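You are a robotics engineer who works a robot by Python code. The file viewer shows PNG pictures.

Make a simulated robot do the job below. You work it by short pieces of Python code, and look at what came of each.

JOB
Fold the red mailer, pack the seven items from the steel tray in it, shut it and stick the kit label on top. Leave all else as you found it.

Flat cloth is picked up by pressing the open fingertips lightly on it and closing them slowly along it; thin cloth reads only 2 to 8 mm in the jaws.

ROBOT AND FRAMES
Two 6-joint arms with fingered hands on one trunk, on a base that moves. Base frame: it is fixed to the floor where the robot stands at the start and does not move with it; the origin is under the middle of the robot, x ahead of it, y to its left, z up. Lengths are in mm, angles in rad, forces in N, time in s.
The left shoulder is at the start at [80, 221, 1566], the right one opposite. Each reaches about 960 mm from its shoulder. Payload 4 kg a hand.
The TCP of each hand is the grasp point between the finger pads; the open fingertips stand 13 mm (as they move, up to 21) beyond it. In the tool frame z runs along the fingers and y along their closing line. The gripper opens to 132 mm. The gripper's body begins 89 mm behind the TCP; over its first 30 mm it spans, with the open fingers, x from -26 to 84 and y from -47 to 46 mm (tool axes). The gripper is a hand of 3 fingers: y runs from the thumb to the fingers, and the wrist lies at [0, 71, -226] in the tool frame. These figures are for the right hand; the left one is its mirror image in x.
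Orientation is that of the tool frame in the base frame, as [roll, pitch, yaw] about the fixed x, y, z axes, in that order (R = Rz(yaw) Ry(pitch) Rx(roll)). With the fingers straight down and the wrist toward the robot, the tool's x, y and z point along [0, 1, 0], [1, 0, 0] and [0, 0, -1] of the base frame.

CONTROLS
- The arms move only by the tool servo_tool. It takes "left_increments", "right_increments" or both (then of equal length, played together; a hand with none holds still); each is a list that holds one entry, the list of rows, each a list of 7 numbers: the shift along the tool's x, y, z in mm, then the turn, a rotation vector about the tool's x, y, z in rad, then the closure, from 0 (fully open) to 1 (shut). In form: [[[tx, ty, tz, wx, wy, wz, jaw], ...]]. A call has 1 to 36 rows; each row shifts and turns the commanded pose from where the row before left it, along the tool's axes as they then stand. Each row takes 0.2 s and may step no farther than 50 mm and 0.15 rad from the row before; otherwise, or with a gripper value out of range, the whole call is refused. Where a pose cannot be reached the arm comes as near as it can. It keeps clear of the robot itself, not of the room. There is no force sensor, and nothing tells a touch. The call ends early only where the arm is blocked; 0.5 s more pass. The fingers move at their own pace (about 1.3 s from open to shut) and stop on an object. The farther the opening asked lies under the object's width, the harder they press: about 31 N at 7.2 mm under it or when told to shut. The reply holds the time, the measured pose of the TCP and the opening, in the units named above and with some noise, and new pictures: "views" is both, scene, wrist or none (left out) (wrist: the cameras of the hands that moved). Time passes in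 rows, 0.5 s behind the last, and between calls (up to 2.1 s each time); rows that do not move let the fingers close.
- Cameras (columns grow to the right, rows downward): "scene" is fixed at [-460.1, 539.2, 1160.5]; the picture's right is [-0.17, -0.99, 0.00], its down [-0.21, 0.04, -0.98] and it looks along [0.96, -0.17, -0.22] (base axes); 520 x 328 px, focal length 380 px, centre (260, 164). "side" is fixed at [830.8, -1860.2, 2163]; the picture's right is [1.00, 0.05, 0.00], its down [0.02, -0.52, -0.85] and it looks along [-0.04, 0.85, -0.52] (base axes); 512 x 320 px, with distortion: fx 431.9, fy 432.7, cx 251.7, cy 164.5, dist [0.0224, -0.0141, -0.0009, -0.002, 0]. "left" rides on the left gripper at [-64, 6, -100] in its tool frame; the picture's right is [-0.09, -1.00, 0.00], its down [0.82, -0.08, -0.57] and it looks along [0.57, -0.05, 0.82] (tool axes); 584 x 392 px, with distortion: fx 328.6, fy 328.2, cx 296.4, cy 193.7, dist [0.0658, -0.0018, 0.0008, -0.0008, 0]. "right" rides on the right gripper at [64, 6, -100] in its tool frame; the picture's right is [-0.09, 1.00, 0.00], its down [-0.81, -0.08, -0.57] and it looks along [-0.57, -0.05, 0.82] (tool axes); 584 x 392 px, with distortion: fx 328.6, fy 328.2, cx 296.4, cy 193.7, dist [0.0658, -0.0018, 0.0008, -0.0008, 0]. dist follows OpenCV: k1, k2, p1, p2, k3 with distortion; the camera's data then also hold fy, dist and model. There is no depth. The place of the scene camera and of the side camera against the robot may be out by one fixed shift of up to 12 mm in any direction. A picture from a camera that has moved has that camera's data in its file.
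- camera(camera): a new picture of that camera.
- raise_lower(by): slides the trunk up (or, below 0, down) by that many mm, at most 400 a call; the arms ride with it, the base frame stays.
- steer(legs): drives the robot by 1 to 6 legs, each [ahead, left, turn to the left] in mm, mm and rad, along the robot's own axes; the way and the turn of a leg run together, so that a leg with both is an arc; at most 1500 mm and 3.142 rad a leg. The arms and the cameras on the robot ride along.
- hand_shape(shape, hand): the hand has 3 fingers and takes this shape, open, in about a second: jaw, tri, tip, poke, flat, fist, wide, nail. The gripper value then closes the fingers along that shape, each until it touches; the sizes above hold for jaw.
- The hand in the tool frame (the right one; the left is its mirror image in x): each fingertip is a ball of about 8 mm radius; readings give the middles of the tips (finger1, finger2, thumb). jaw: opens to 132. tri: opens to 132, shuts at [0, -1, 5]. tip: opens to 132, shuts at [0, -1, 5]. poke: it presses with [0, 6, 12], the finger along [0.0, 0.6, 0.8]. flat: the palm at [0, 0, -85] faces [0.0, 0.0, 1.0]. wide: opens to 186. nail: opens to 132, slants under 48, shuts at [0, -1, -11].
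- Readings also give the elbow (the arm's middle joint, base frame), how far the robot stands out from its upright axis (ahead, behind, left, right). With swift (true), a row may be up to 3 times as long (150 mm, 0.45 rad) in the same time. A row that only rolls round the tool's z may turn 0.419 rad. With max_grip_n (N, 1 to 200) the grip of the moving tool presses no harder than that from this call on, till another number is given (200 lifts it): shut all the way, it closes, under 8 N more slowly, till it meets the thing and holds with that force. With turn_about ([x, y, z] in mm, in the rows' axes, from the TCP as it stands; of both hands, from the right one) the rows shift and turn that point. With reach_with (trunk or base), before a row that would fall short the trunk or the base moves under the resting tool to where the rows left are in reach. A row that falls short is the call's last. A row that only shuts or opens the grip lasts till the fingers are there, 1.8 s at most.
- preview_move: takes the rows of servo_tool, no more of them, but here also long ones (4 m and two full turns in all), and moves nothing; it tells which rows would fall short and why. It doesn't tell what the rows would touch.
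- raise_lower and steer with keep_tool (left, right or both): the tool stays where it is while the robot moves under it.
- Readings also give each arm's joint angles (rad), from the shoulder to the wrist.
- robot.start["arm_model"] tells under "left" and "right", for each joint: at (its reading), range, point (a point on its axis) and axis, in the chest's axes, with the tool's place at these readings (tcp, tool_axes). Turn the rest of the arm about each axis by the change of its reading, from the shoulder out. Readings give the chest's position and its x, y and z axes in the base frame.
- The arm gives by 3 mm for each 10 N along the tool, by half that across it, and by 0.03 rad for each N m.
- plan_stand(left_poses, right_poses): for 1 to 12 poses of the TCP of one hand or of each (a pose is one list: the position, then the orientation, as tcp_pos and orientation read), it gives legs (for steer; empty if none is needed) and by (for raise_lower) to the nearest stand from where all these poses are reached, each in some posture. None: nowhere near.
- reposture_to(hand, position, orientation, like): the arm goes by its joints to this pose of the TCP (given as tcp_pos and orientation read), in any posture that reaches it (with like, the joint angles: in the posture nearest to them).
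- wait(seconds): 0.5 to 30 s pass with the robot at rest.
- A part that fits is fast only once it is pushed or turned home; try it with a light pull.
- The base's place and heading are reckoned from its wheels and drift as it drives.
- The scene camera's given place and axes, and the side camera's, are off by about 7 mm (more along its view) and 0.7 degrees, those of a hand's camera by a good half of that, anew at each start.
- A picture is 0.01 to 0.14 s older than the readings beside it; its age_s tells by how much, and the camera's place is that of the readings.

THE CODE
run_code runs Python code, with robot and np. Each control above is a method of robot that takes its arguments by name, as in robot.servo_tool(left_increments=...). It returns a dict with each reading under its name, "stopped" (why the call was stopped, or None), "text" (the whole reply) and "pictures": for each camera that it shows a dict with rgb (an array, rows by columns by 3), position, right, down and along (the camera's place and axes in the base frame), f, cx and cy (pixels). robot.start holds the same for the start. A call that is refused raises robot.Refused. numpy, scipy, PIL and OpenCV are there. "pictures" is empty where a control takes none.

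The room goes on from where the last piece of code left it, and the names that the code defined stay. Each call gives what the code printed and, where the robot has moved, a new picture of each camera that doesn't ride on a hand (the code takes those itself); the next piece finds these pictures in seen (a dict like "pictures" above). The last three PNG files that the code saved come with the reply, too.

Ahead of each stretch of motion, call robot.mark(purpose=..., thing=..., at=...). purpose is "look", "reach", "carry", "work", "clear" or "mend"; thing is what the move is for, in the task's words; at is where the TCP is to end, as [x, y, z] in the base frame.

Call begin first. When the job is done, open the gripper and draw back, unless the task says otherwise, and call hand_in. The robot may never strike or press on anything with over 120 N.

Request:
begin()

```text
The code runs in /workdir/runs/start0.
time_s: 0.0
left_tcp_pos: [728.5, 219.6, 1027.9]
left_orientation: [2.644, 0.001, 1.571]
left_finger_gap: 132.2
left_shape: jaw
left_fingertips: [[-11.6, 73.8, 5.3], [11.9, 73.9, 4.9], [-0.1, -74.9, 4.4]]
left_joint angles: [0.0, 0.642, 0.0, 0.962, 0.0, -1.799, 0.0]
left_elbow: [334.6, 223.8, 1289.3]
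right_tcp_pos: [547.1, -507.6, 949.3]
right_orientation: [3.141, 0.0, 1.571]
right_finger_gap: 131.5
right_shape: jaw
right_fingertips: [[12.1, 73.8, 5.2], [-11.6, 74.3, 5.4], [-0.4, -75.3, 4.7]]
right_joint angles: [0.492, 0.885, 0.0, 0.248, -0.312, -1.758, -0.45]
right_elbow: [356.1, -367.5, 1359.2]
trunk travel left (down, up): [-819.0, 21.0]
robot x, y, heading: [2.4, 1.1, 0.001]
stands out: [807.0, 290.0, 291.0, 561.0]
chest position: [5.5, -1.0, 1566.3]
chest axes: [[1.0, 0.0, -0.0036], [0.0, 1.0, 0.0008], [0.0036, -0.0008, 1.0]]
at 0 s; pictures: scene, side
```

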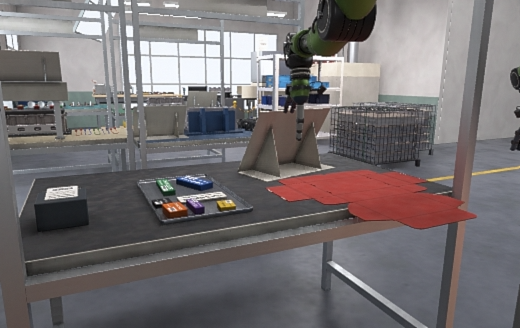

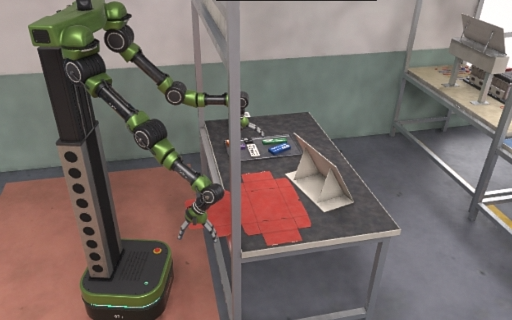

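```python
import numpy as np, cv2, json
from PIL import Image
print(robot.start.keys())
for k,v in robot.start.items():
    if k not in ('pictures','text'): print(k, v)
P={}
for c in ['scene','side','left','right']:
    r=robot.camera(camera=c)
    P[c]=r['pictures'][c]
    print(c,{k:v for k,v in P[c].items() if k!='rgb'})
def sv(name,rgb,s=2,box=None):
    im=Image.fromarray(rgb)
    if box: im=im.crop(box)
    im=im.resize((int(im.width*s),int(im.height*s)),Image.BICUBIC); im.save(name)
sv('scene.png',P['scene']['rgb'],3,(0,80,520,290))
sv('side.png',P['side']['rgb'],5,(160,90,420,270))
sv('hands.png',np.vstack([P['left']['rgb'],P['right']['rgb']]),2)
```

```text
dict_keys(['stopped', 'text', 'time_s', 'left_tcp_pos', 'left_orientation', 'left_finger_gap', 'left_shape', 'left_fingertips', 'left_joint angles', 'left_elbow', 'right_tcp_pos', 'right_orientation', 'right_finger_gap', 'right_shape', 'right_fingertips', 'right_joint angles', 'right_elbow', 'trunk travel left (down, up)', 'robot x, y, heading', 'stands out', 'chest position', 'chest axes', 'pictures', 'arm_model'])
stopped None
time_s 0.0
left_tcp_pos [728.5, 219.6, 1027.9]
left_orientation [2.644, 0.001, 1.571]
left_finger_gap 132.2
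left_shape jaw
left_fingertips [[-11.6, 73.8, 5.3], [11.9, 73.9, 4.9], [-0.1, -74.9, 4.4]]
left_joint angles [0.0, 0.642, 0.0, 0.962, 0.0, -1.799, 0.0]
left_elbow [334.6, 223.8, 1289.3]
right_tcp_pos [547.1, -507.6, 949.3]
right_orientation [3.141, 0.0, 1.571]
right_finger_gap 131.5
right_shape jaw
right_fingertips [[12.1, 73.8, 5.2], [-11.6, 74.3, 5.4], [-0.4, -75.3, 4.7]]
right_joint angles [0.492, 0.885, 0.0, 0.248, -0.312, -1.758, -0.45]
right_elbow [356.1, -367.5, 1359.2]
trunk travel left (down, up) [-819.0, 21.0]
robot x, y, heading [2.4, 1.1, 0.001]
stands out [807.0, 290.0, 291.0, 561.0]
chest position [5.5, -1.0, 1566.3]
chest axes [[1.0, 0.0, -0.0036], [0.0, 1.0, 0.0008], [0.0036, -0.0008, 1.0]]
arm_model {'left': {'at': [0.0, 0.64228, 0.0, 0.9622, 0.0, -1.79996, 0.0], 'range': [[-1.8675, 1.8675], [-1.15192, 2.16421], [0.0, 0.0], [0.03491, 2.56563], [-2.86234, 2.86234], [-2.00713, 2.00713], [-3.00197, 3.00197]], 'point': [[74.0, 222.2, 103.8], [74.4, 222.1, 0.2], [142.1, 222.1, -89.6], [330.4, 221.9, -276.4], [441.2, 221.9, -310.3], [673.6, 221.9, -301.6], [660.2, 221.8, -370.4]], 'axis': [[-0.0036, 0.0008, 1.0], [0.0, -1.0, 0.0008], [0.0, 0.0, 0.0], [0.0, -1.0, 0.0008], [-0.9993, -0.0001, -0.0371], [0.0, -1.0, 0.0008], [0.1908, 0.0008, 0.9816]], 'slides': [False, False, False, False, False, False, False], 'tcp': [721.1, 221.7, -533.2], 'tool_axes': [[0.0, 1.0, -0.0008], [0.8746, 0.0004, 0.4848], [0.4848, -0.0007, -0.8746]]}, 'right': {'at': [0.49148, 0.88418, 0.0, 0.24871, -0.31294, -1.75772, -0.45012], 'range': [[-1.8675, 1.8675], [-1.15192, 2.16421], [0.0, 0.0], [0.03491, 2.56563], [-2.86234, 2.86234], [-2.00713, 2.00713], [-3.00197, 3.00197]], 'point': [[74.0, -219.4, 104.2], [74.4, -219.5, 0.6], [151.4, -260.7, -70.4], [352.1, -367.9, -206.6], [425.5, -407.2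, -287.1], [611.6, -506.7, -385.0], [566.9, -506.7, -438.9]], 'axis': [[0.0036, -0.0008, -1.0], [-0.4719, -0.8816, -0.001], [0.0, 0.0, 0.0], [-0.4719, -0.8816, -0.001], [0.8, -0.4277, -0.4208], [-0.3349, -0.9002, 0.2783], [-0.6379, -0.0007, -0.7701]], 'slides': [False, False, False, False, False, False, False], 'tcp': [542.3, -506.9, -611.0], 'tool_axes': [[-0.0001, 1.0, -0.0009], [1.0, 0.0001, 0.0063], [0.0063, -0.0009, -1.0]]}}
scene {'position': array([-460.1,  539.2, 1160.5]), 'right': array([-0.1708, -0.9853,  0.    ]), 'down': array([-0.2131,  0.0369, -0.9763]), 'along': array([ 0.962 , -0.1668, -0.2162]), 'f': 380.4, 'cx': 260.0, 'cy': 164.0, 'age_s': 0.093}
side {'position': array([  830.8, -1860.2,  2163. ]), 'right': array([0.9989, 0.0461, 0.    ]), 'down': array([ 0.0242, -0.5239, -0.8514]), 'along': array([-0.0392,  0.8505, -0.5245]), 'f': 431.9, 'cx': 251.7, 'cy': 164.5, 'fy': 432.7, 'dist': array([ 0.0224, -0.0141, -0.0009, -0.002 ,  0.    ]), 'model': 'radial', 'age_s': 0.101}
left {'position': array([ 684.8,  155. , 1117.8]), 'right': array([-0.8735, -0.0936, -0.4777]), 'down': array([-0.3428,  0.815 ,  0.4671]), 'along': array([ 0.3456,  0.5718, -0.7441]), 'f': 328.6, 'cx': 296.4, 'cy': 193.7, 'fy': 328.2, 'dist': array([ 0.0658, -0.0018,  0.0008, -0.0008,  0.    ]), 'model': 'radial', 'age_s': 0.08}
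right {'position': array([ 555.4, -442.5, 1049. ]), 'right': array([ 9.956e-01, -9.380e-02, -8.000e-04]), 'down': array([-0.0762, -0.8136,  0.5764]), 'along': array([-0.0547, -0.5738, -0.8172]), 'f': 328.6, 'cx': 296.4, 'cy': 193.7, 'fy': 328.2, 'dist': array([ 0.0658, -0.0018,  0.0008, -0.0008,  0.    ]), 'model': 'radial', 'age_s': 0.075}
at 0 s; pictures: scene.png, side.png, hands.png
```

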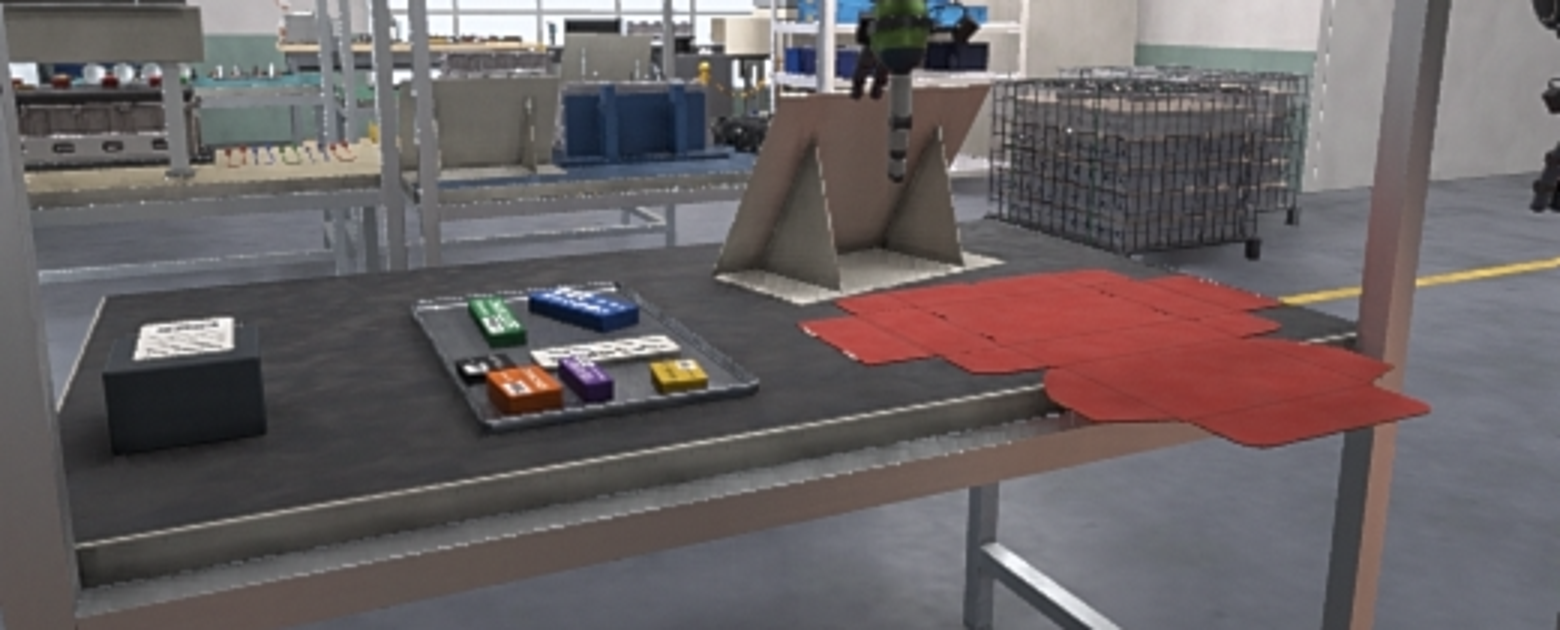

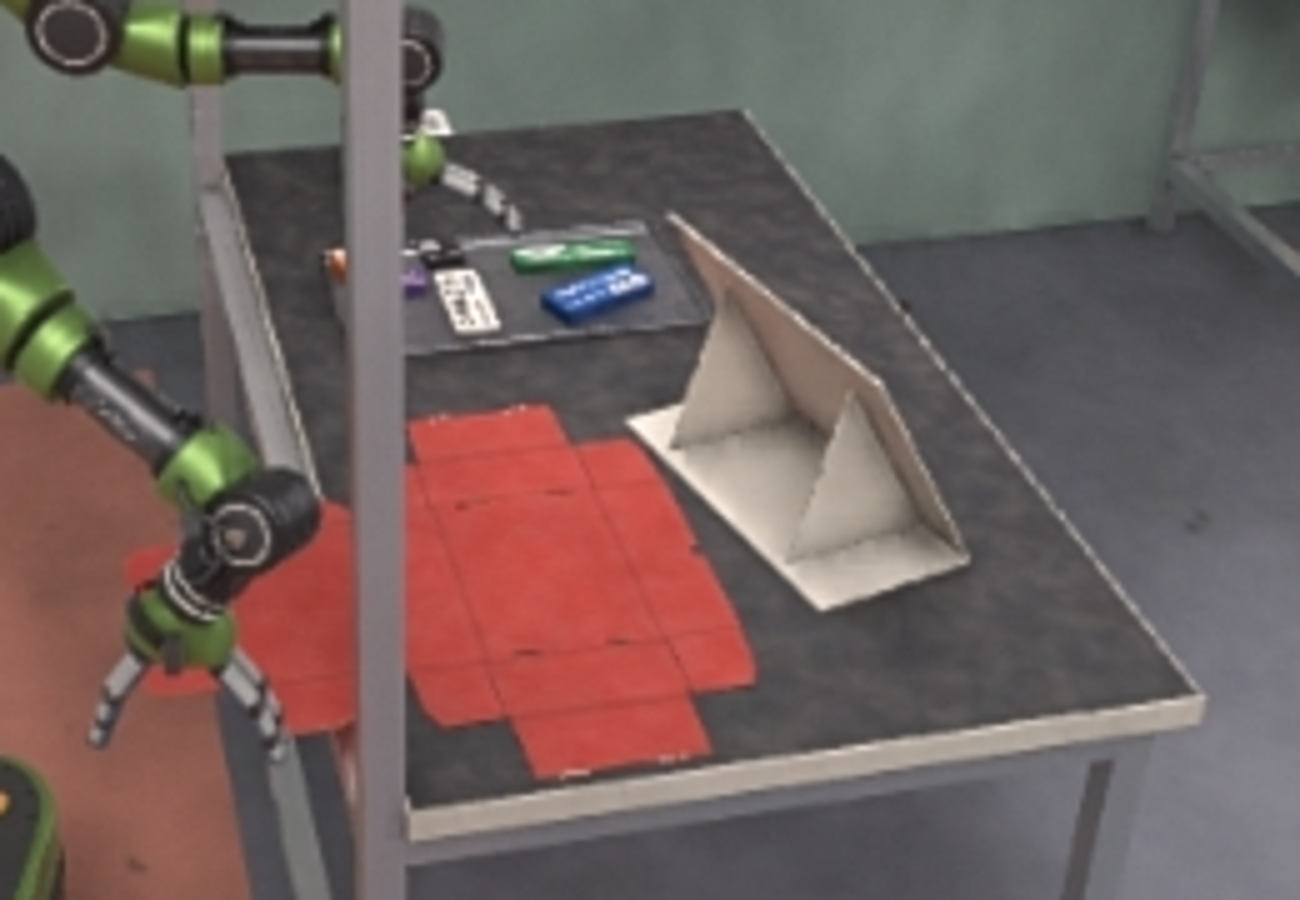

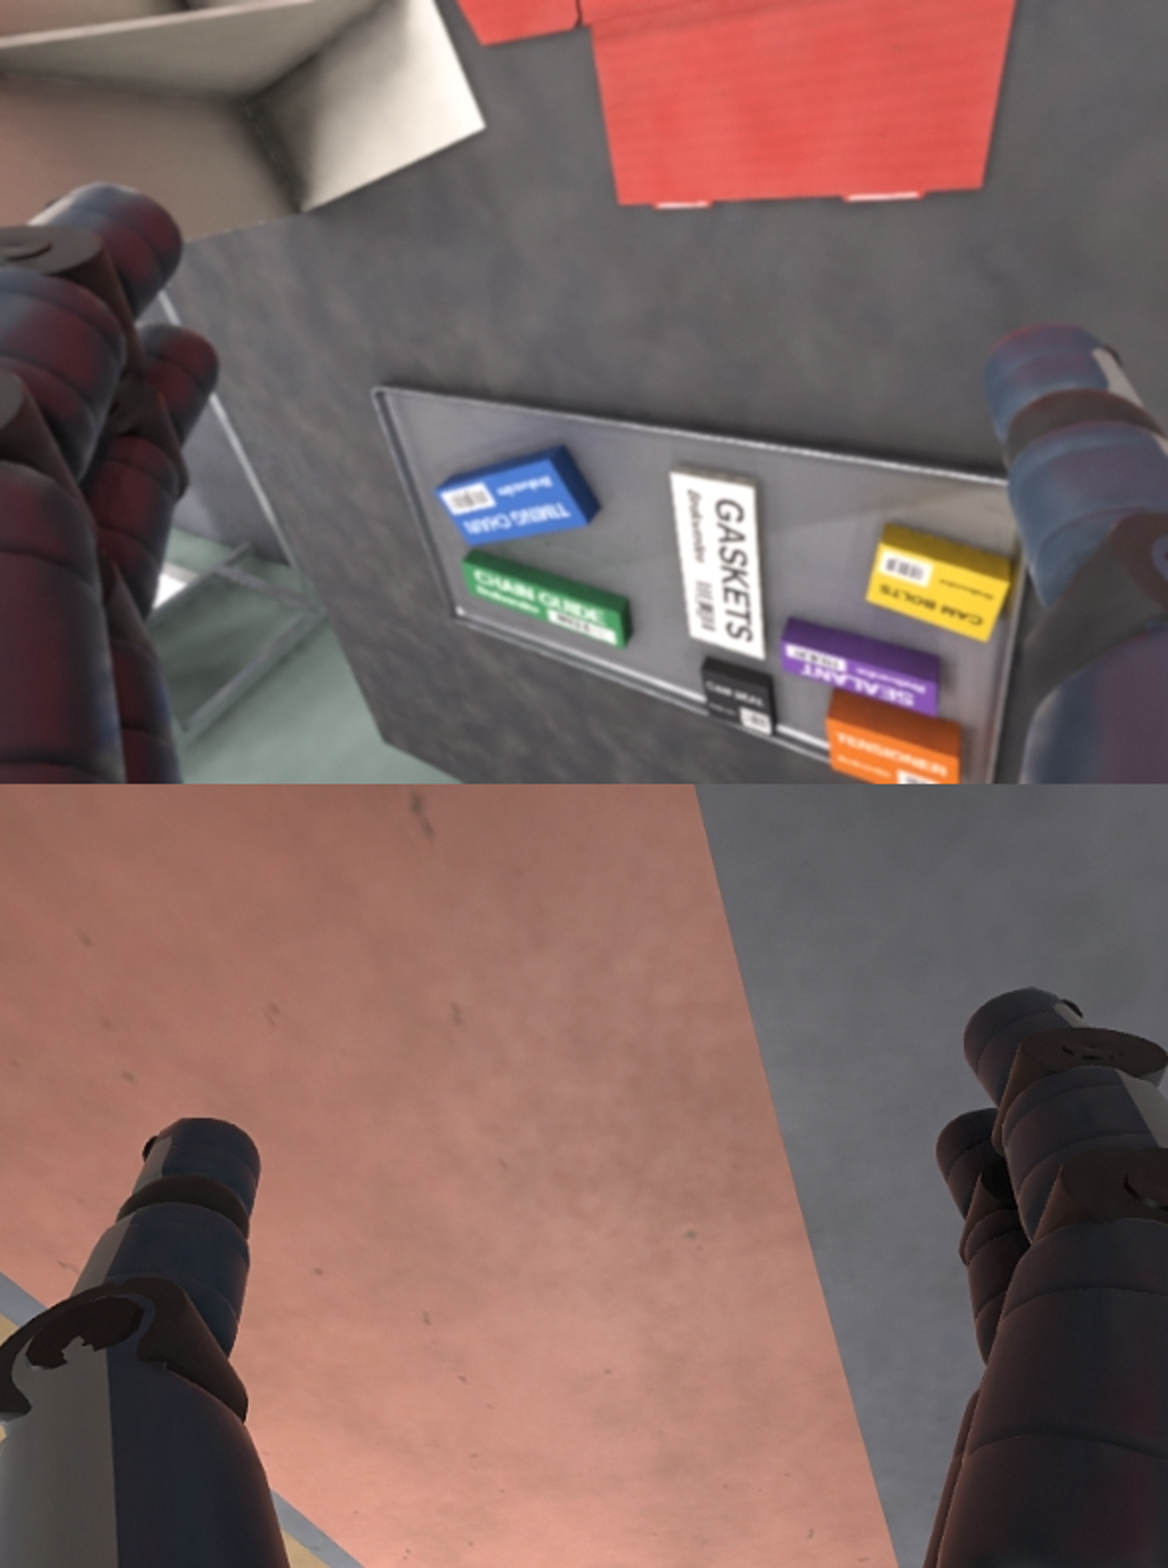

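```python
from scipy.spatial.transform import Rotation as Rot
def avg(c,n=6):
    ps=[robot.camera(camera=c)['pictures'][c] for i in range(n)]
    p=dict(ps[-1]); p['rgb']=np.mean([q['rgb'].astype(float) for q in ps],0).round().astype(np.uint8)
    for k in ['position','right','down','along']: p[k]=np.mean([q[k] for q in ps],0)
    return p
def KD(p):
    K=np.array([[p['f'],0,p['cx']],[0,p.get('fy',p['f']),p['cy']],[0,0,1.]]); D=np.array(p.get('dist',np.zeros(5)),float); return K,D
def Rc(p):
    R=np.array([p['right'],p['down'],p['along']],float); U,S,Vt=np.linalg.svd(R); return U@Vt
def ray(p,uv):
    K,D=KD(p); n=cv2.undistortPoints(np.array(uv,float).reshape(-1,1,2),K,D).reshape(-1,2)
    d=np.c_[n,np.ones(len(n))]@Rc(p); d/=np.linalg.norm(d,axis=1)[:,None]
    return d[0] if np.ndim(uv)==1 else d
def onz(p,uv,z):
    d=ray(p,uv); o=np.array(p['position'])
    return o+d*((z-o[2])/d[...,2])[...,None] if d.ndim>1 else o+d*(z-o[2])/d[2]
def proj(p,X):
    X=np.array(X,float); K,D=KD(p); c=(X.reshape(-1,3)-p['position'])@Rc(p).T
    uv,_=cv2.projectPoints(c.reshape(-1,1,3),np.zeros(3),np.zeros(3),K,D); uv=uv.reshape(-1,2)
    return uv[0] if X.ndim==1 else uv
def tri(obs):
    A=np.zeros((3,3));b=np.zeros(3)
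    for p,uv in obs:
        d=ray(p,uv);M=np.eye(3)-np.outer(d,d);A+=M;b+=M@p['position']
    X=np.linalg.solve(A,b)
    return X,[np.round(proj(p,X)-uv,1) for p,uv in obs]
def zoom(name,p,box,s,grid=10):
    rgb=p['rgb'] if isinstance(p,dict) else p
    x0,y0,x1,y1=box
    im=cv2.resize(rgb[y0:y1,x0:x1],None,fx=s,fy=s,interpolation=cv2.INTER_CUBIC).copy()
    if grid:
        for x in range((x0//grid+1)*grid,x1,grid):
            u=int((x-x0+.5)*s); cv2.line(im,(u,0),(u,8),(255,255,0),1)
            if x%(2*grid)==0: cv2.putText(im,str(x),(u-12,20),0,0.4,(255,255,0),1)
        for y in range((y0//grid+1)*grid,y1,grid):
            v=int((y-y0+.5)*s); cv2.line(im,(0,v),(8,v),(255,255,0),1)
            if y%(2*grid)==0: cv2.putText(im,str(y),(10,v+4),0,0.4,(255,255,0),1)
    if name: Image.fromarray(im).save(name)
    return im
A0={c:avg(c,8) for c in ['scene','side','left']}
zoom('a.png',A0['scene'],(230,100,490,235),6)
zoom('b.png',A0['side'],(175,120,365,260),8)
zoom('c.png',A0['scene'],(20,165,270,240),6)
print(robot.camera(camera='scene')['time_s'] if 'time_s' in r else r.keys())
```

```text
dict_keys(['stopped', 'text', 'taken', 'pictures'])
at 0 s; pictures: a.png, b.png, c.png
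```

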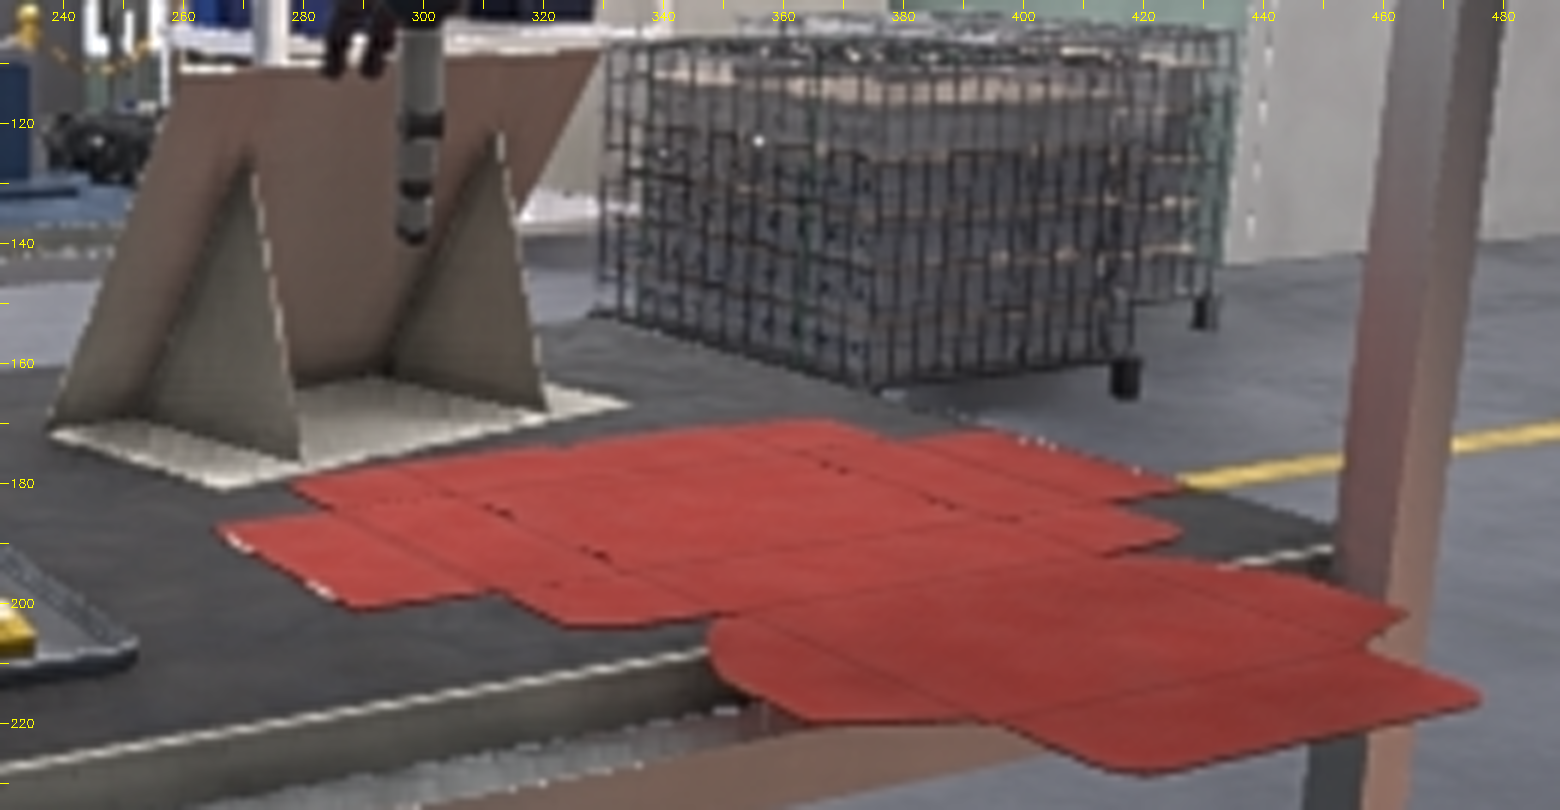

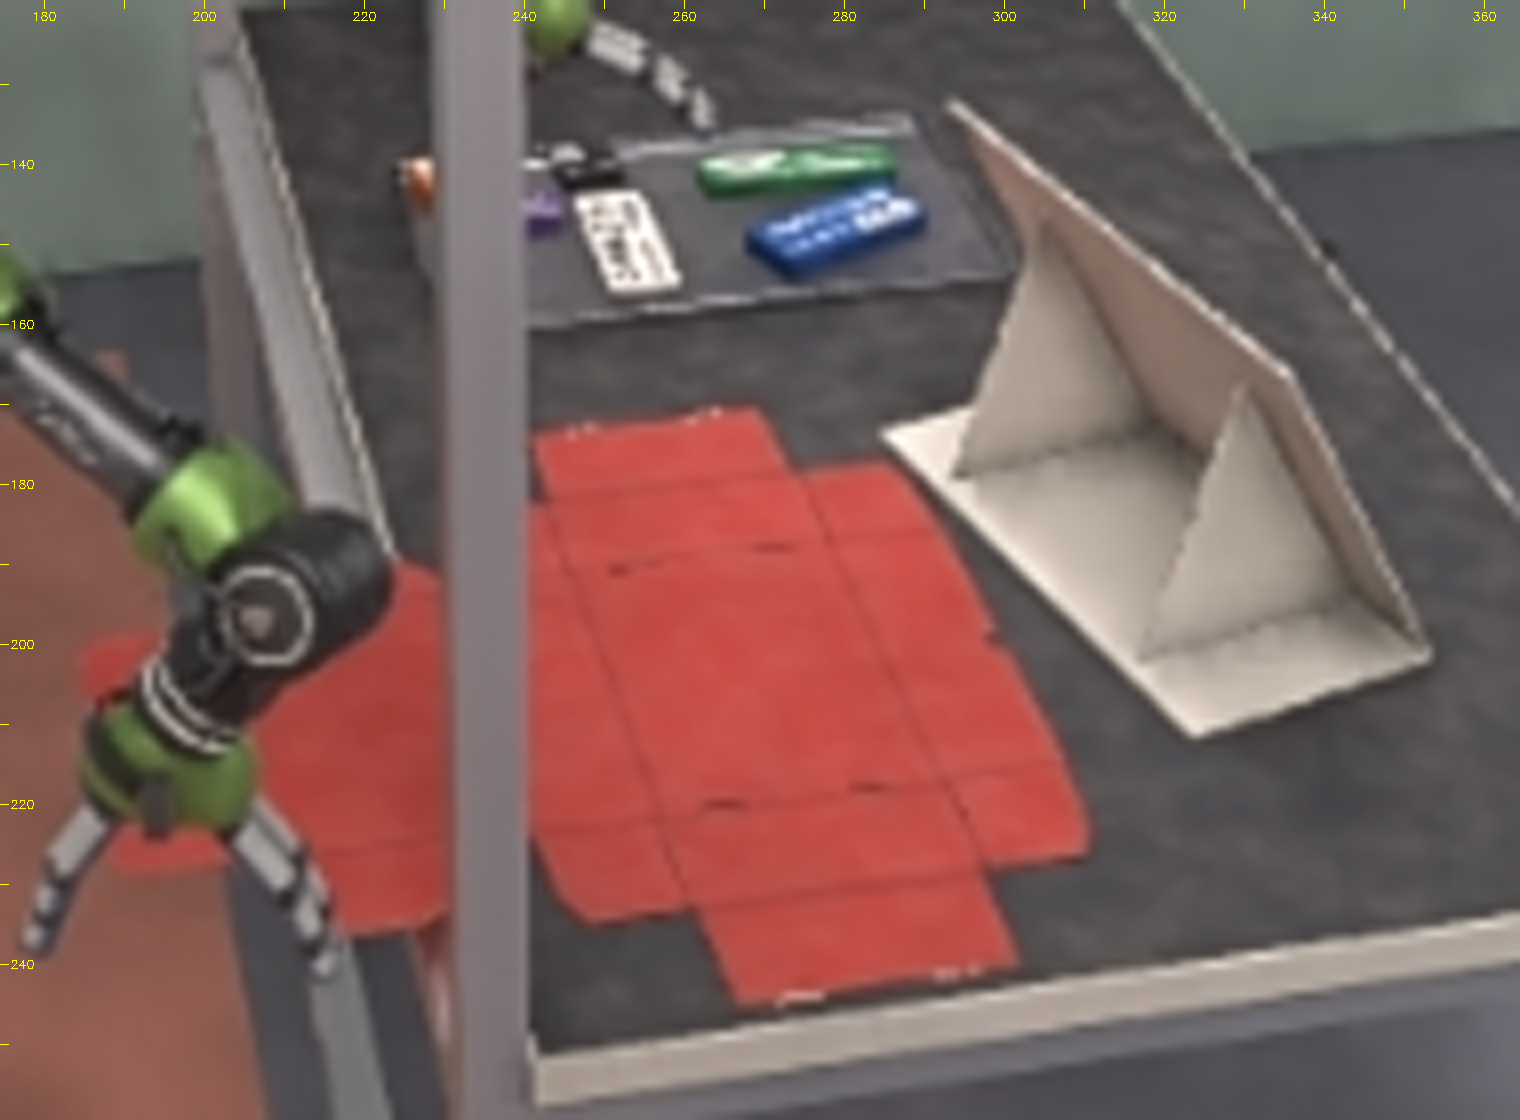

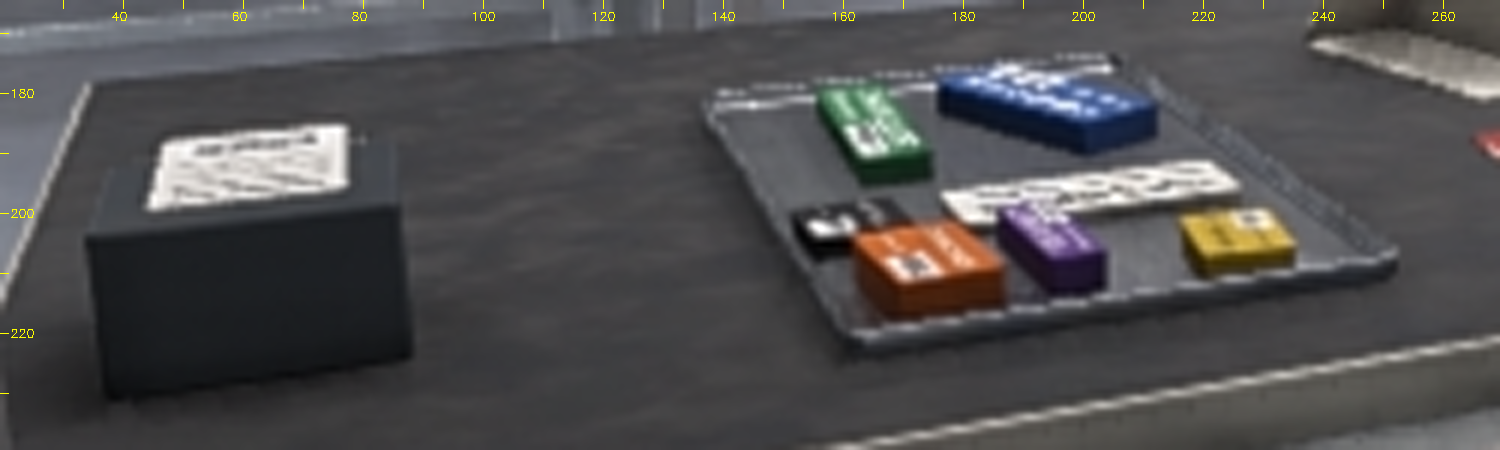

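```python
np.set_printoptions(precision=1,suppress=True,linewidth=160)
S,D_,L=A0['scene'],A0['side'],A0['left']
sc=lambda u,v:(230+u/6-.5,100+v/6-.5)
sd=lambda u,v:(175+u/8-.5,120+v/8-.5)
lf=lambda u,v:(u/2-.5,v/2-.5)
for n,o in {'stand nl':[(S,sc(222,490)),(D_,sd(881,434)),(L,lf(484,127))],
 'Lin far':[(S,sc(216,528)),(D_,sd(757,407)),(L,lf(620,204))],
 'Lin near':[(S,sc(350,608)),(D_,sd(535,432)),(L,lf(983,186))],
 'Rin far':[(S,sc(992,431)),(D_,sd(1018,963))],
 'Rin near':[(S,sc(1195,490)),(D_,sd(738,1005))],
 'stand nr':[(S,sc(632,404)),(D_,sd(1197,738))],
 'stand top l':[(S,sc(182,75)),(D_,sd(950,100))],
 'stand top r':[(S,sc(602,52)),(D_,sd(1290,373))],
 'tip thumb L':[(S,sc(412,230))],
 }.items():
    if len(o)>1: print(n,*tri(o))
def TR(r,h):
    return np.array(r[h+'_tcp_pos']),Rot.from_euler('xyz',r[h+'_orientation']).as_matrix()
for h in ['left','right']:
    p,R=TR(robot.start,h)
    for t in robot.start[h+'_fingertips']:
        X=p+R@np.array(t); print(h,X,'scene zoom',(proj(S,X)+.5-[230,100])*6,'side zoom',(proj(D_,X)+.5-[175,120])*8)
```

```text
stand nl [927.9 268.3 784.7] [array([ 1.3, -1.2]), array([0.4, 1.1]), array([1.4, 8.2])]
Lin far [835.  290.8 787.5] [array([ 1. , -1.5]), array([0.1, 1.6]), array([-0.9,  8.8])]
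Lin near [670.8 245.9 788.3] [array([ 2.1, -2. ]), array([-0.4,  1.8]), array([-9.5, 15.1])]
Rin far [ 995.1 -294.1  781.6] [array([-0.5, -0.5]), array([-0.3,  0.5])]
Rin near [ 828.3 -340.8  781.9] [array([-1. , -0.9]), array([-0.6,  0.9])]
stand nr [1122.   -73.6  781.8] [array([-0.5, -0.6]), array([-0.3,  0.6])]
stand top l [ 962.9  295.7 1046.6] [array([-0.7, -1.3]), array([-0.2,  1. ])]
stand top r [1157.6  -51.2 1043. ] [array([-0.7, -1.2]), array([-0.3,  1.2])]
left [ 795.9  208.  1058.5] scene zoom [381.4  67. ] side zoom [706.8 146.8]
left [ 795.8  231.5 1058.9] scene zoom [340.8  66.9] side zoom [707.5 130.1]
left [664.8 219.4 988.3] scene zoom [422.2 224.8] side zoom [516.4 224.7]
right [ 620.9 -495.5  944.1] scene zoom [1696.1  283.2] side zoom [336.6 968.5]
right [ 621.4 -519.2  943.9] scene zoom [1732.8  282.1] side zoom [332.2 999.8]
right [ 471.8 -508.   944.6] scene zoom [1964.8  333.1] side zoom [ 48.5 975.6]
at 0 s; pictures: none, as the robot has not moved
```

```python
zoom('a.png',L,(170,0,560,392),3.5,20)
i1=zoom(None,S,(275,90,315,150),12); i2=zoom(None,D_,(170,205,225,265),12); i3=zoom(None,D_,(235,100,275,160),12); i4=zoom(None,S,(495,100,520,160),12)
Image.fromarray(np.hstack([i1,i2,i3,i4])).save('b.png')
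zoom('c.png',D_,(0,0,512,320),3,20)
```

```text
at 0 s; pictures: a.png, b.png, c.png
```

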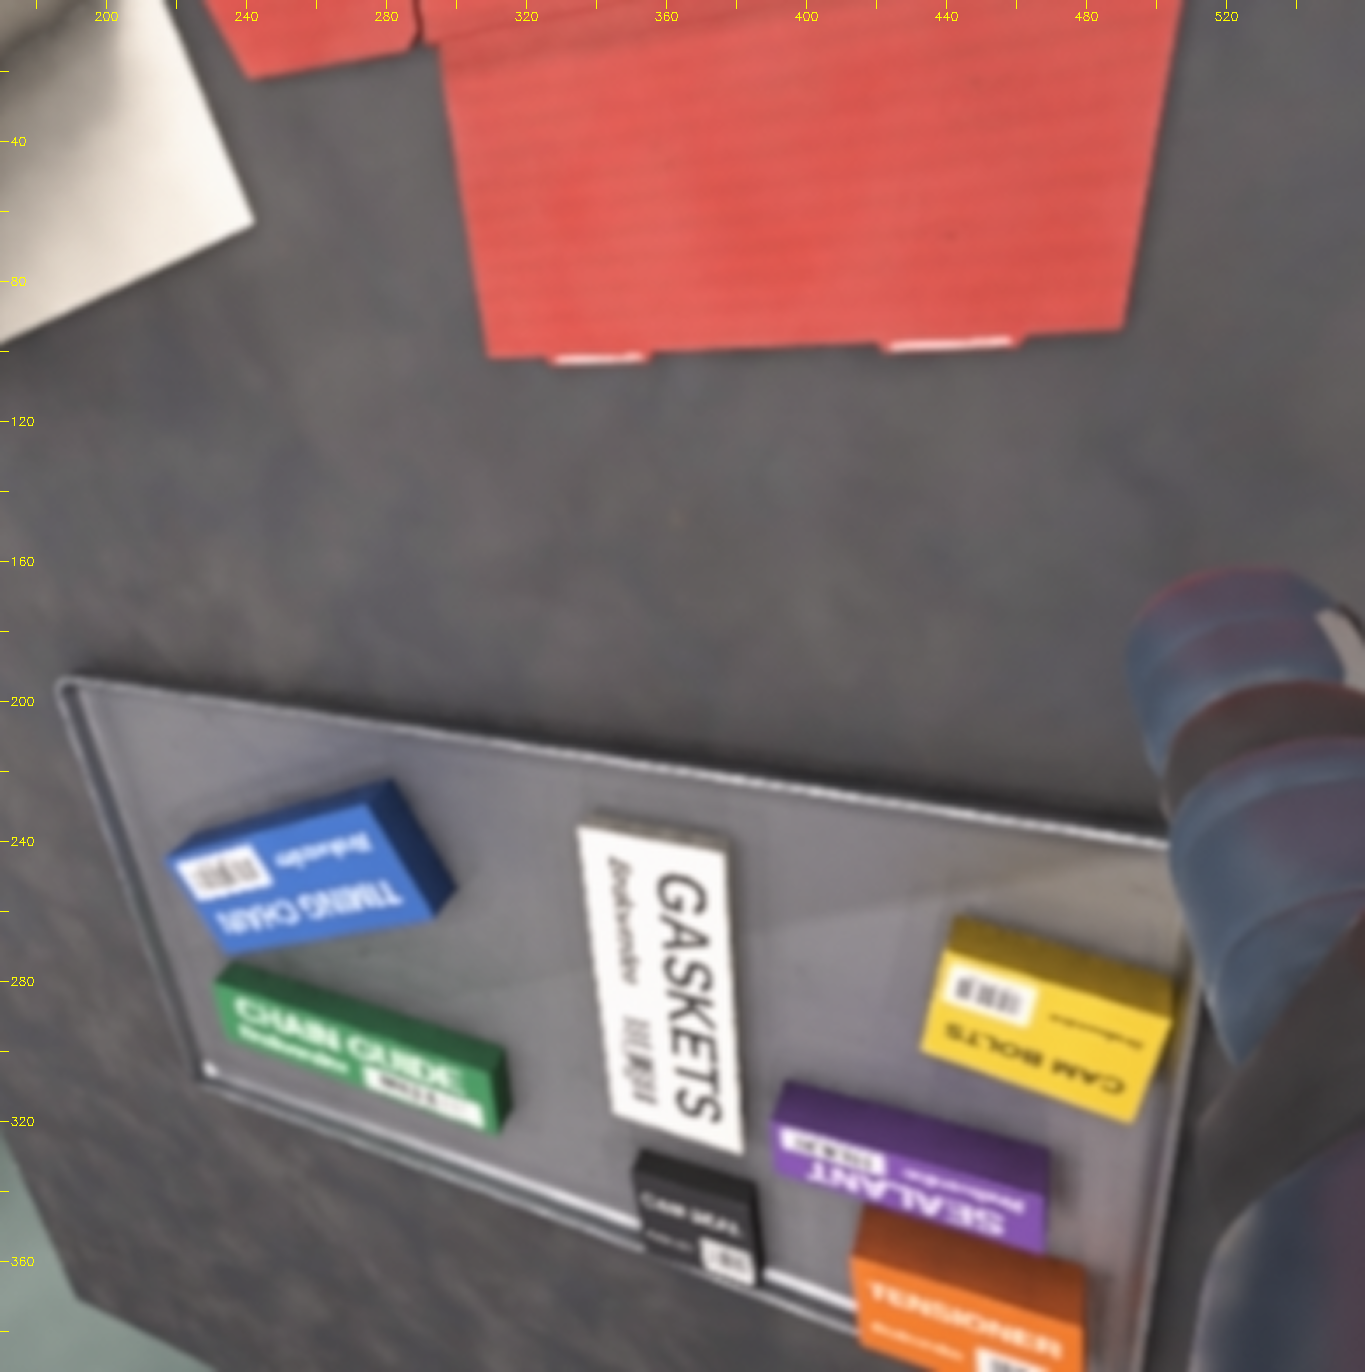

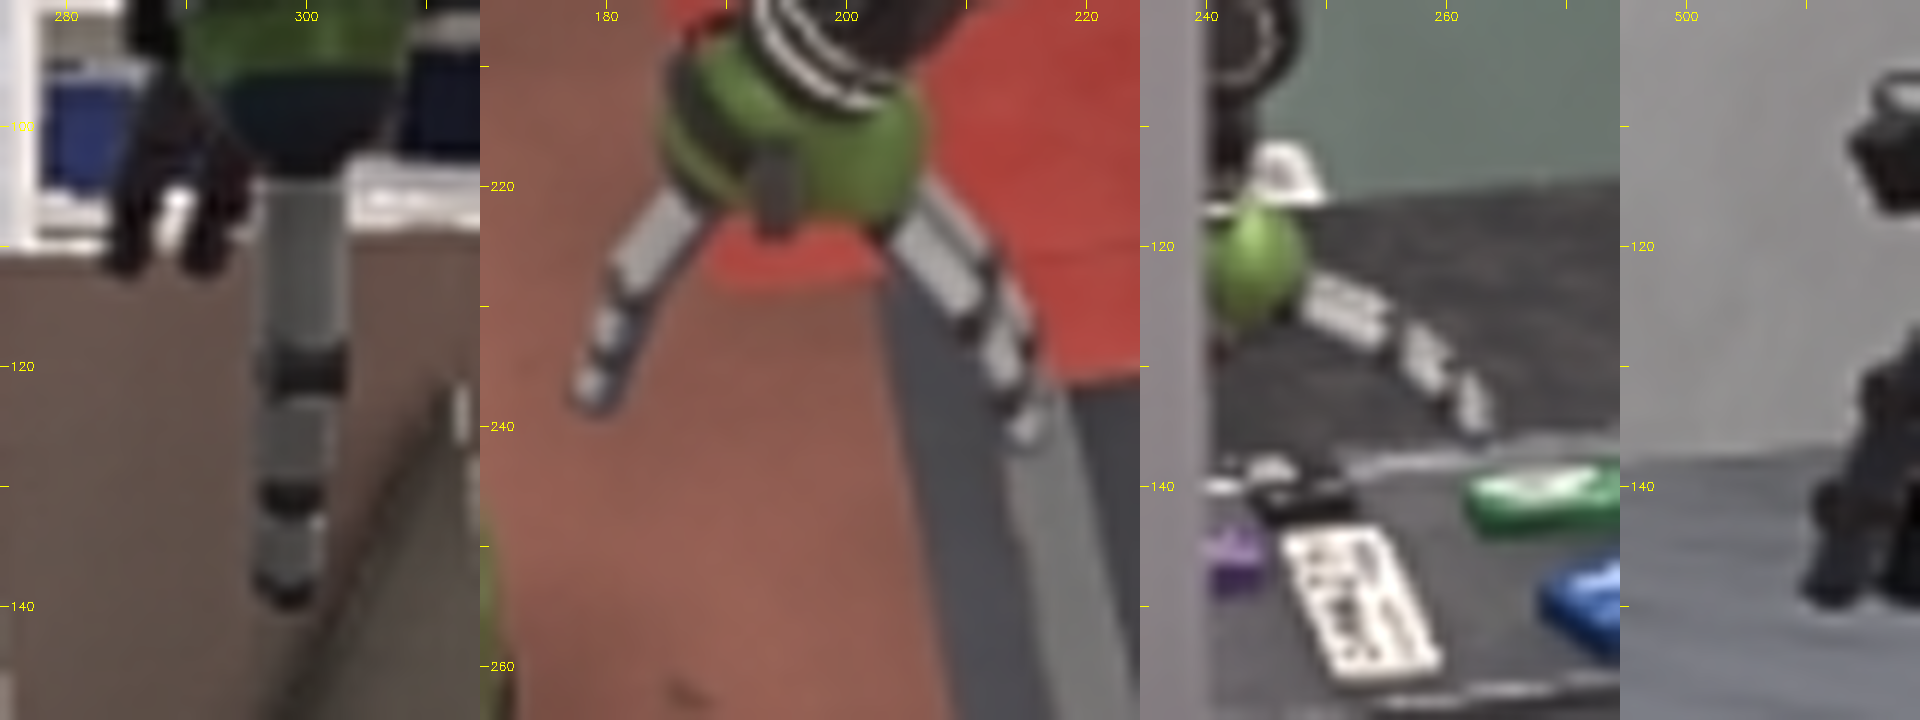

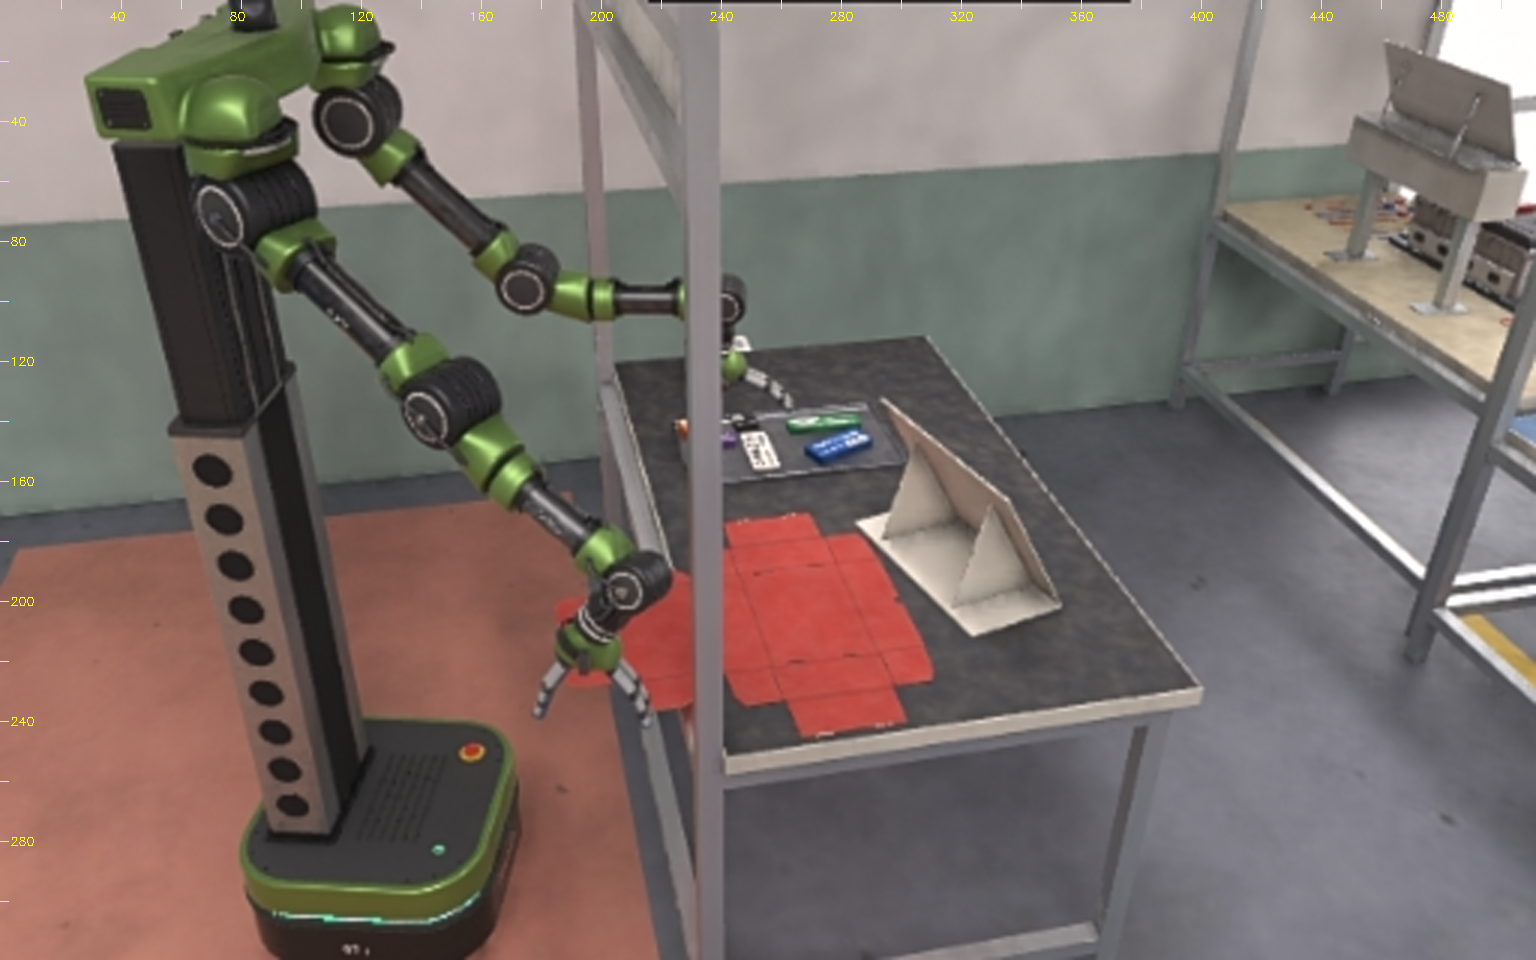

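```python
from scipy.optimize import least_squares
def corr(p,x):
    q=dict(p); R=Rc(p)@Rot.from_rotvec(x[3:6]).as_matrix().T
    q['position']=np.array(p['position'])+x[:3]; q['right'],q['down'],q['along']=R; return q
l3=lambda u,v:(170+u/3.5-.5,v/3.5-.5)
s3=lambda u,v:(20+u/6-.5,165+v/6-.5)
d3=lambda u,v:(u/3-.5,v/3-.5)
tips={}
for h in ['left','right']:
    p,R=TR(robot.start,h); tips[h]=[p+R@np.array(t) for t in robot.start[h+'_fingertips']]
known=[('S',tips['left'][0],(275+205/12-.5,90+250/12-.5)),('S',tips['left'][1],(275+127/12-.5,90+251/12-.5)),('S',tips['left'][2],(275+288/12-.5,90+577/12-.5)),
 ('S',tips['right'][0],(495+(1832-1620)/12-.5,100+577/12-.5)),
 ('D',tips['right'][2],(170+(594-480)/12-.5,205+396/12-.5)),('D',tips['right'][1],(170+(1024-480)/12-.5,205+436/12-.5)),
 ('D',tips['left'][0],(235+(1478-1140)/12-.5,100+428/12-.5))]
pts={ # name:(dz or None, obs)
'stand nl':(4,[('S',sc(222,489)),('D',sd(881,434)),('L',l3(254,222))]),
'Lin far':(2,[('S',sc(216,528)),('D',sd(757,407)),('L',l3(488,358))]),
'Lin near':(2,[('S',sc(350,608)),('D',sd(535,432)),('L',l3(1124,329))]),
'Rin far':(2,[('S',sc(992,431)),('D',sd(1018,963))]),
'Rin near':(2,[('S',sc(1195,490)),('D',sd(738,1005))]),
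'FLear':(2,[('S',sc(289,483)),('D',sd(886,463)),('L',l3(250,80))]),
'stand nr':(4,[('S',sc(632,404)),('D',sd(1197,738))]),
'stand top l':(None,[('S',sc(182,75)),('D',sd(950,100))]),
'stand top r':(None,[('S',sc(602,52)),('D',sd(1290,373))]),
'tab farleft':(0,[('S',s3(92,83)),('D',d3(927,336)),('L',l3(77,1298))]),
'gask1':(None,[('S',s3(1212,161)),('D',sd(680,288)),('L',l3(578,827))]),
'gask2':(None,[('S',s3(1238,181)),('D',sd(612,293)),('L',l3(724,853))]),
'gask3':(None,[('S',s3(942,193)),('D',sd(640,192)),('L',l3(614,1113))]),
'tray fr':(None,[('S',s3(1118,57)),('L',l3(62,682))]),
}
names=list(pts)
def unpack(x):
    return {'S':corr(S,x[:6]),'D':corr(D_,x[6:12]),'L':corr(L,x[12:18])},x[18],x[19:].reshape(-1,3)
def res(x):
    C,zt,X=unpack(x); r=[]
    for c,Xk,uv in known: r+=list((proj(C[c],Xk)-uv)/0.5)
    for n,Xi in zip(names,X):
        dz,o=pts[n]
        for c,uv in o: r+=list((proj(C[c],Xi)-uv)/(0.5 if c!='L' else 0.8))
        if dz is not None: r.append((Xi[2]-zt-dz)/1.0)
    r+=list(x[0:3]/8)+list(x[3:6]/0.008)+list(x[6:9]/8)+list(x[9:12]/0.008)+list(x[12:15]/2.5)+list(x[15:18]/0.005)
    return np.array(r)
CC={'S':S,'D':D_,'L':L}
x0=np.r_[np.zeros(18),785,np.ravel([tri([(CC[c],uv) for c,uv in pts[n][1]])[0] for n in names])]
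sol=least_squares(res,x0,x_scale=np.r_[np.tile([1,1,1,.001,.001,.001],3),np.ones(len(x0)-18)])
C,zt,X=unpack(sol.x); print(zt,sol.cost); print(sol.x[:18].reshape(3,6)*[1,1,1,1000,1000,1000])
for n,Xi in zip(names,X): print(n,Xi,[proj(C[c],Xi)-uv for c,uv in pts[n][1]])
for c,Xk,uv in known: print(proj(C[c],Xk)-uv)
XS,XD=sol.x[:6].copy(),sol.x[6:12].copy()
def ortho(p,z,xr,yr,s=1.0,grid=50):
    xs=np.arange(xr[1],xr[0],-1/s); ys=np.arange(yr[1],yr[0],-1/s)
    G=np.stack(np.broadcast_arrays(xs[:,None],ys[None,:],z),-1).reshape(-1,3)
    c=(G-p['position'])@Rc(p).T; K,Dd=KD(p); n=c[:,:2]/np.maximum(c[:,2:],1e-3); r2=(n**2).sum(1,keepdims=True)
    n=n*(1+Dd[0]*r2+Dd[1]*r2**2)+np.c_[2*Dd[2]*n[:,0]*n[:,1]+Dd[3]*(r2[:,0]+2*n[:,0]**2),Dd[2]*(r2[:,0]+2*n[:,1]**2)+2*Dd[3]*n[:,0]*n[:,1]]
    uv=n*[K[0,0],K[1,1]]+K[:2,2]; uv[r2[:,0]>3]=-10
    uv=uv.reshape(len(xs),len(ys),2).astype(np.float32)
    im=cv2.remap(p['rgb'],uv[...,0],uv[...,1],cv2.INTER_CUBIC)
    if grid:
        for x in range(int(np.ceil(xr[0]/grid))*grid,int(xr[1]),grid):
            v=int((xr[1]-x)*s); cv2.putText(im,str(x),(2,v+4),0,.4,(255,255,0),1)
            for y in range(int(np.ceil(yr[0]/grid))*grid,int(yr[1]),grid):
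                u=int((yr[1]-y)*s); cv2.drawMarker(im,(u,v),(0,255,255),cv2.MARKER_CROSS,5,1)
        for y in range(int(np.ceil(yr[0]/grid))*grid,int(yr[1]),grid):
            cv2.putText(im,str(y),(int((yr[1]-y)*s)-14,12),0,.4,(255,255,0),1)
    return im
Image.fromarray(ortho(C['D'],zt+2,(300,1500),(-550,1150),1.0,100)).save('a.png')
Image.fromarray(ortho(C['S'],zt+2,(300,1500),(-550,1150),1.0,100)).save('b.png')
```

```text
779.6690126353972 26.85531484590011
[[ 3.9 -9.2 -7.5 -5.1 -4.4  2.7]
 [ 3.5 -6.4 -9.5 -0.3 -9.   6. ]
 [ 2.5  6.5 -3.2  4.5  1.  -7.1]]
stand nl [930.5 265.1 783.2] [array([ 0.4, -0.4]), array([ 0.4, -0.3]), array([0.2, 0.2])]
Lin far [839.6 288.7 782.2] [array([-0.4, -0. ]), array([0.4, 0.5]), array([ 0.3, -0.2])]
Lin near [671.6 242.6 782. ] [array([1. , 0.2]), array([-0.8,  0.6]), array([-0.6,  0.6])]
Rin far [1002.8 -304.4  781.7] [array([0.2, 0.2]), array([ 0.1, -0.2])]
Rin near [ 837.1 -353.3  781.5] [array([-0.1, -0.3]), array([-0.2,  0.1])]
FLear [932.1 223.3 782.2] [array([-0.2,  0.3]), array([0.1, 0.2]), array([ 0.1, -0.1])]
stand nr [1127.3  -82.7  783.3] [array([ 0.2, -0.3]), array([ 0. , -0.3])]
stand top l [ 963.7  288.2 1042.7] [array([-0.1, -0.2]), array([-0. ,  0.3])]
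stand top r [1160.4  -58.1 1041.9] [array([-0.2, -0.3]), array([-0.1,  0.3])]
tab farleft [1118.4 1155.7  779.4] [array([ 0. , -0.1]), array([-0.3, -0.4]), array([-0.3, -0.1])]
gask1 [775.6 450.3 794.2] [array([-0.3, -0.2]), array([ 0.2, -0.6]), array([ 0.4, -0.5])]
gask2 [722.8 436.8 794.6] [array([0.7, 0.7]), array([ 0.1, -0.5]), array([-0.4,  0.6])]
gask3 [735.3 595.6 794.6] [array([-0.1, -0.2]), array([-0.1, -0.2]), array([ 0.1, -0.3])]
tray fr [1038.6  493.7  792.2] [array([-0.1, -0.2]), array([ 0.1, -0.2])]
[0.  0.4]
[-0.3  0.3]
[-0.4 -0.6]
[-0.2  0.3]
[0.2 0. ]
[-0.2  0.1]
[0.1 0.3]
at 0 s; pictures: a.png, b.png
```

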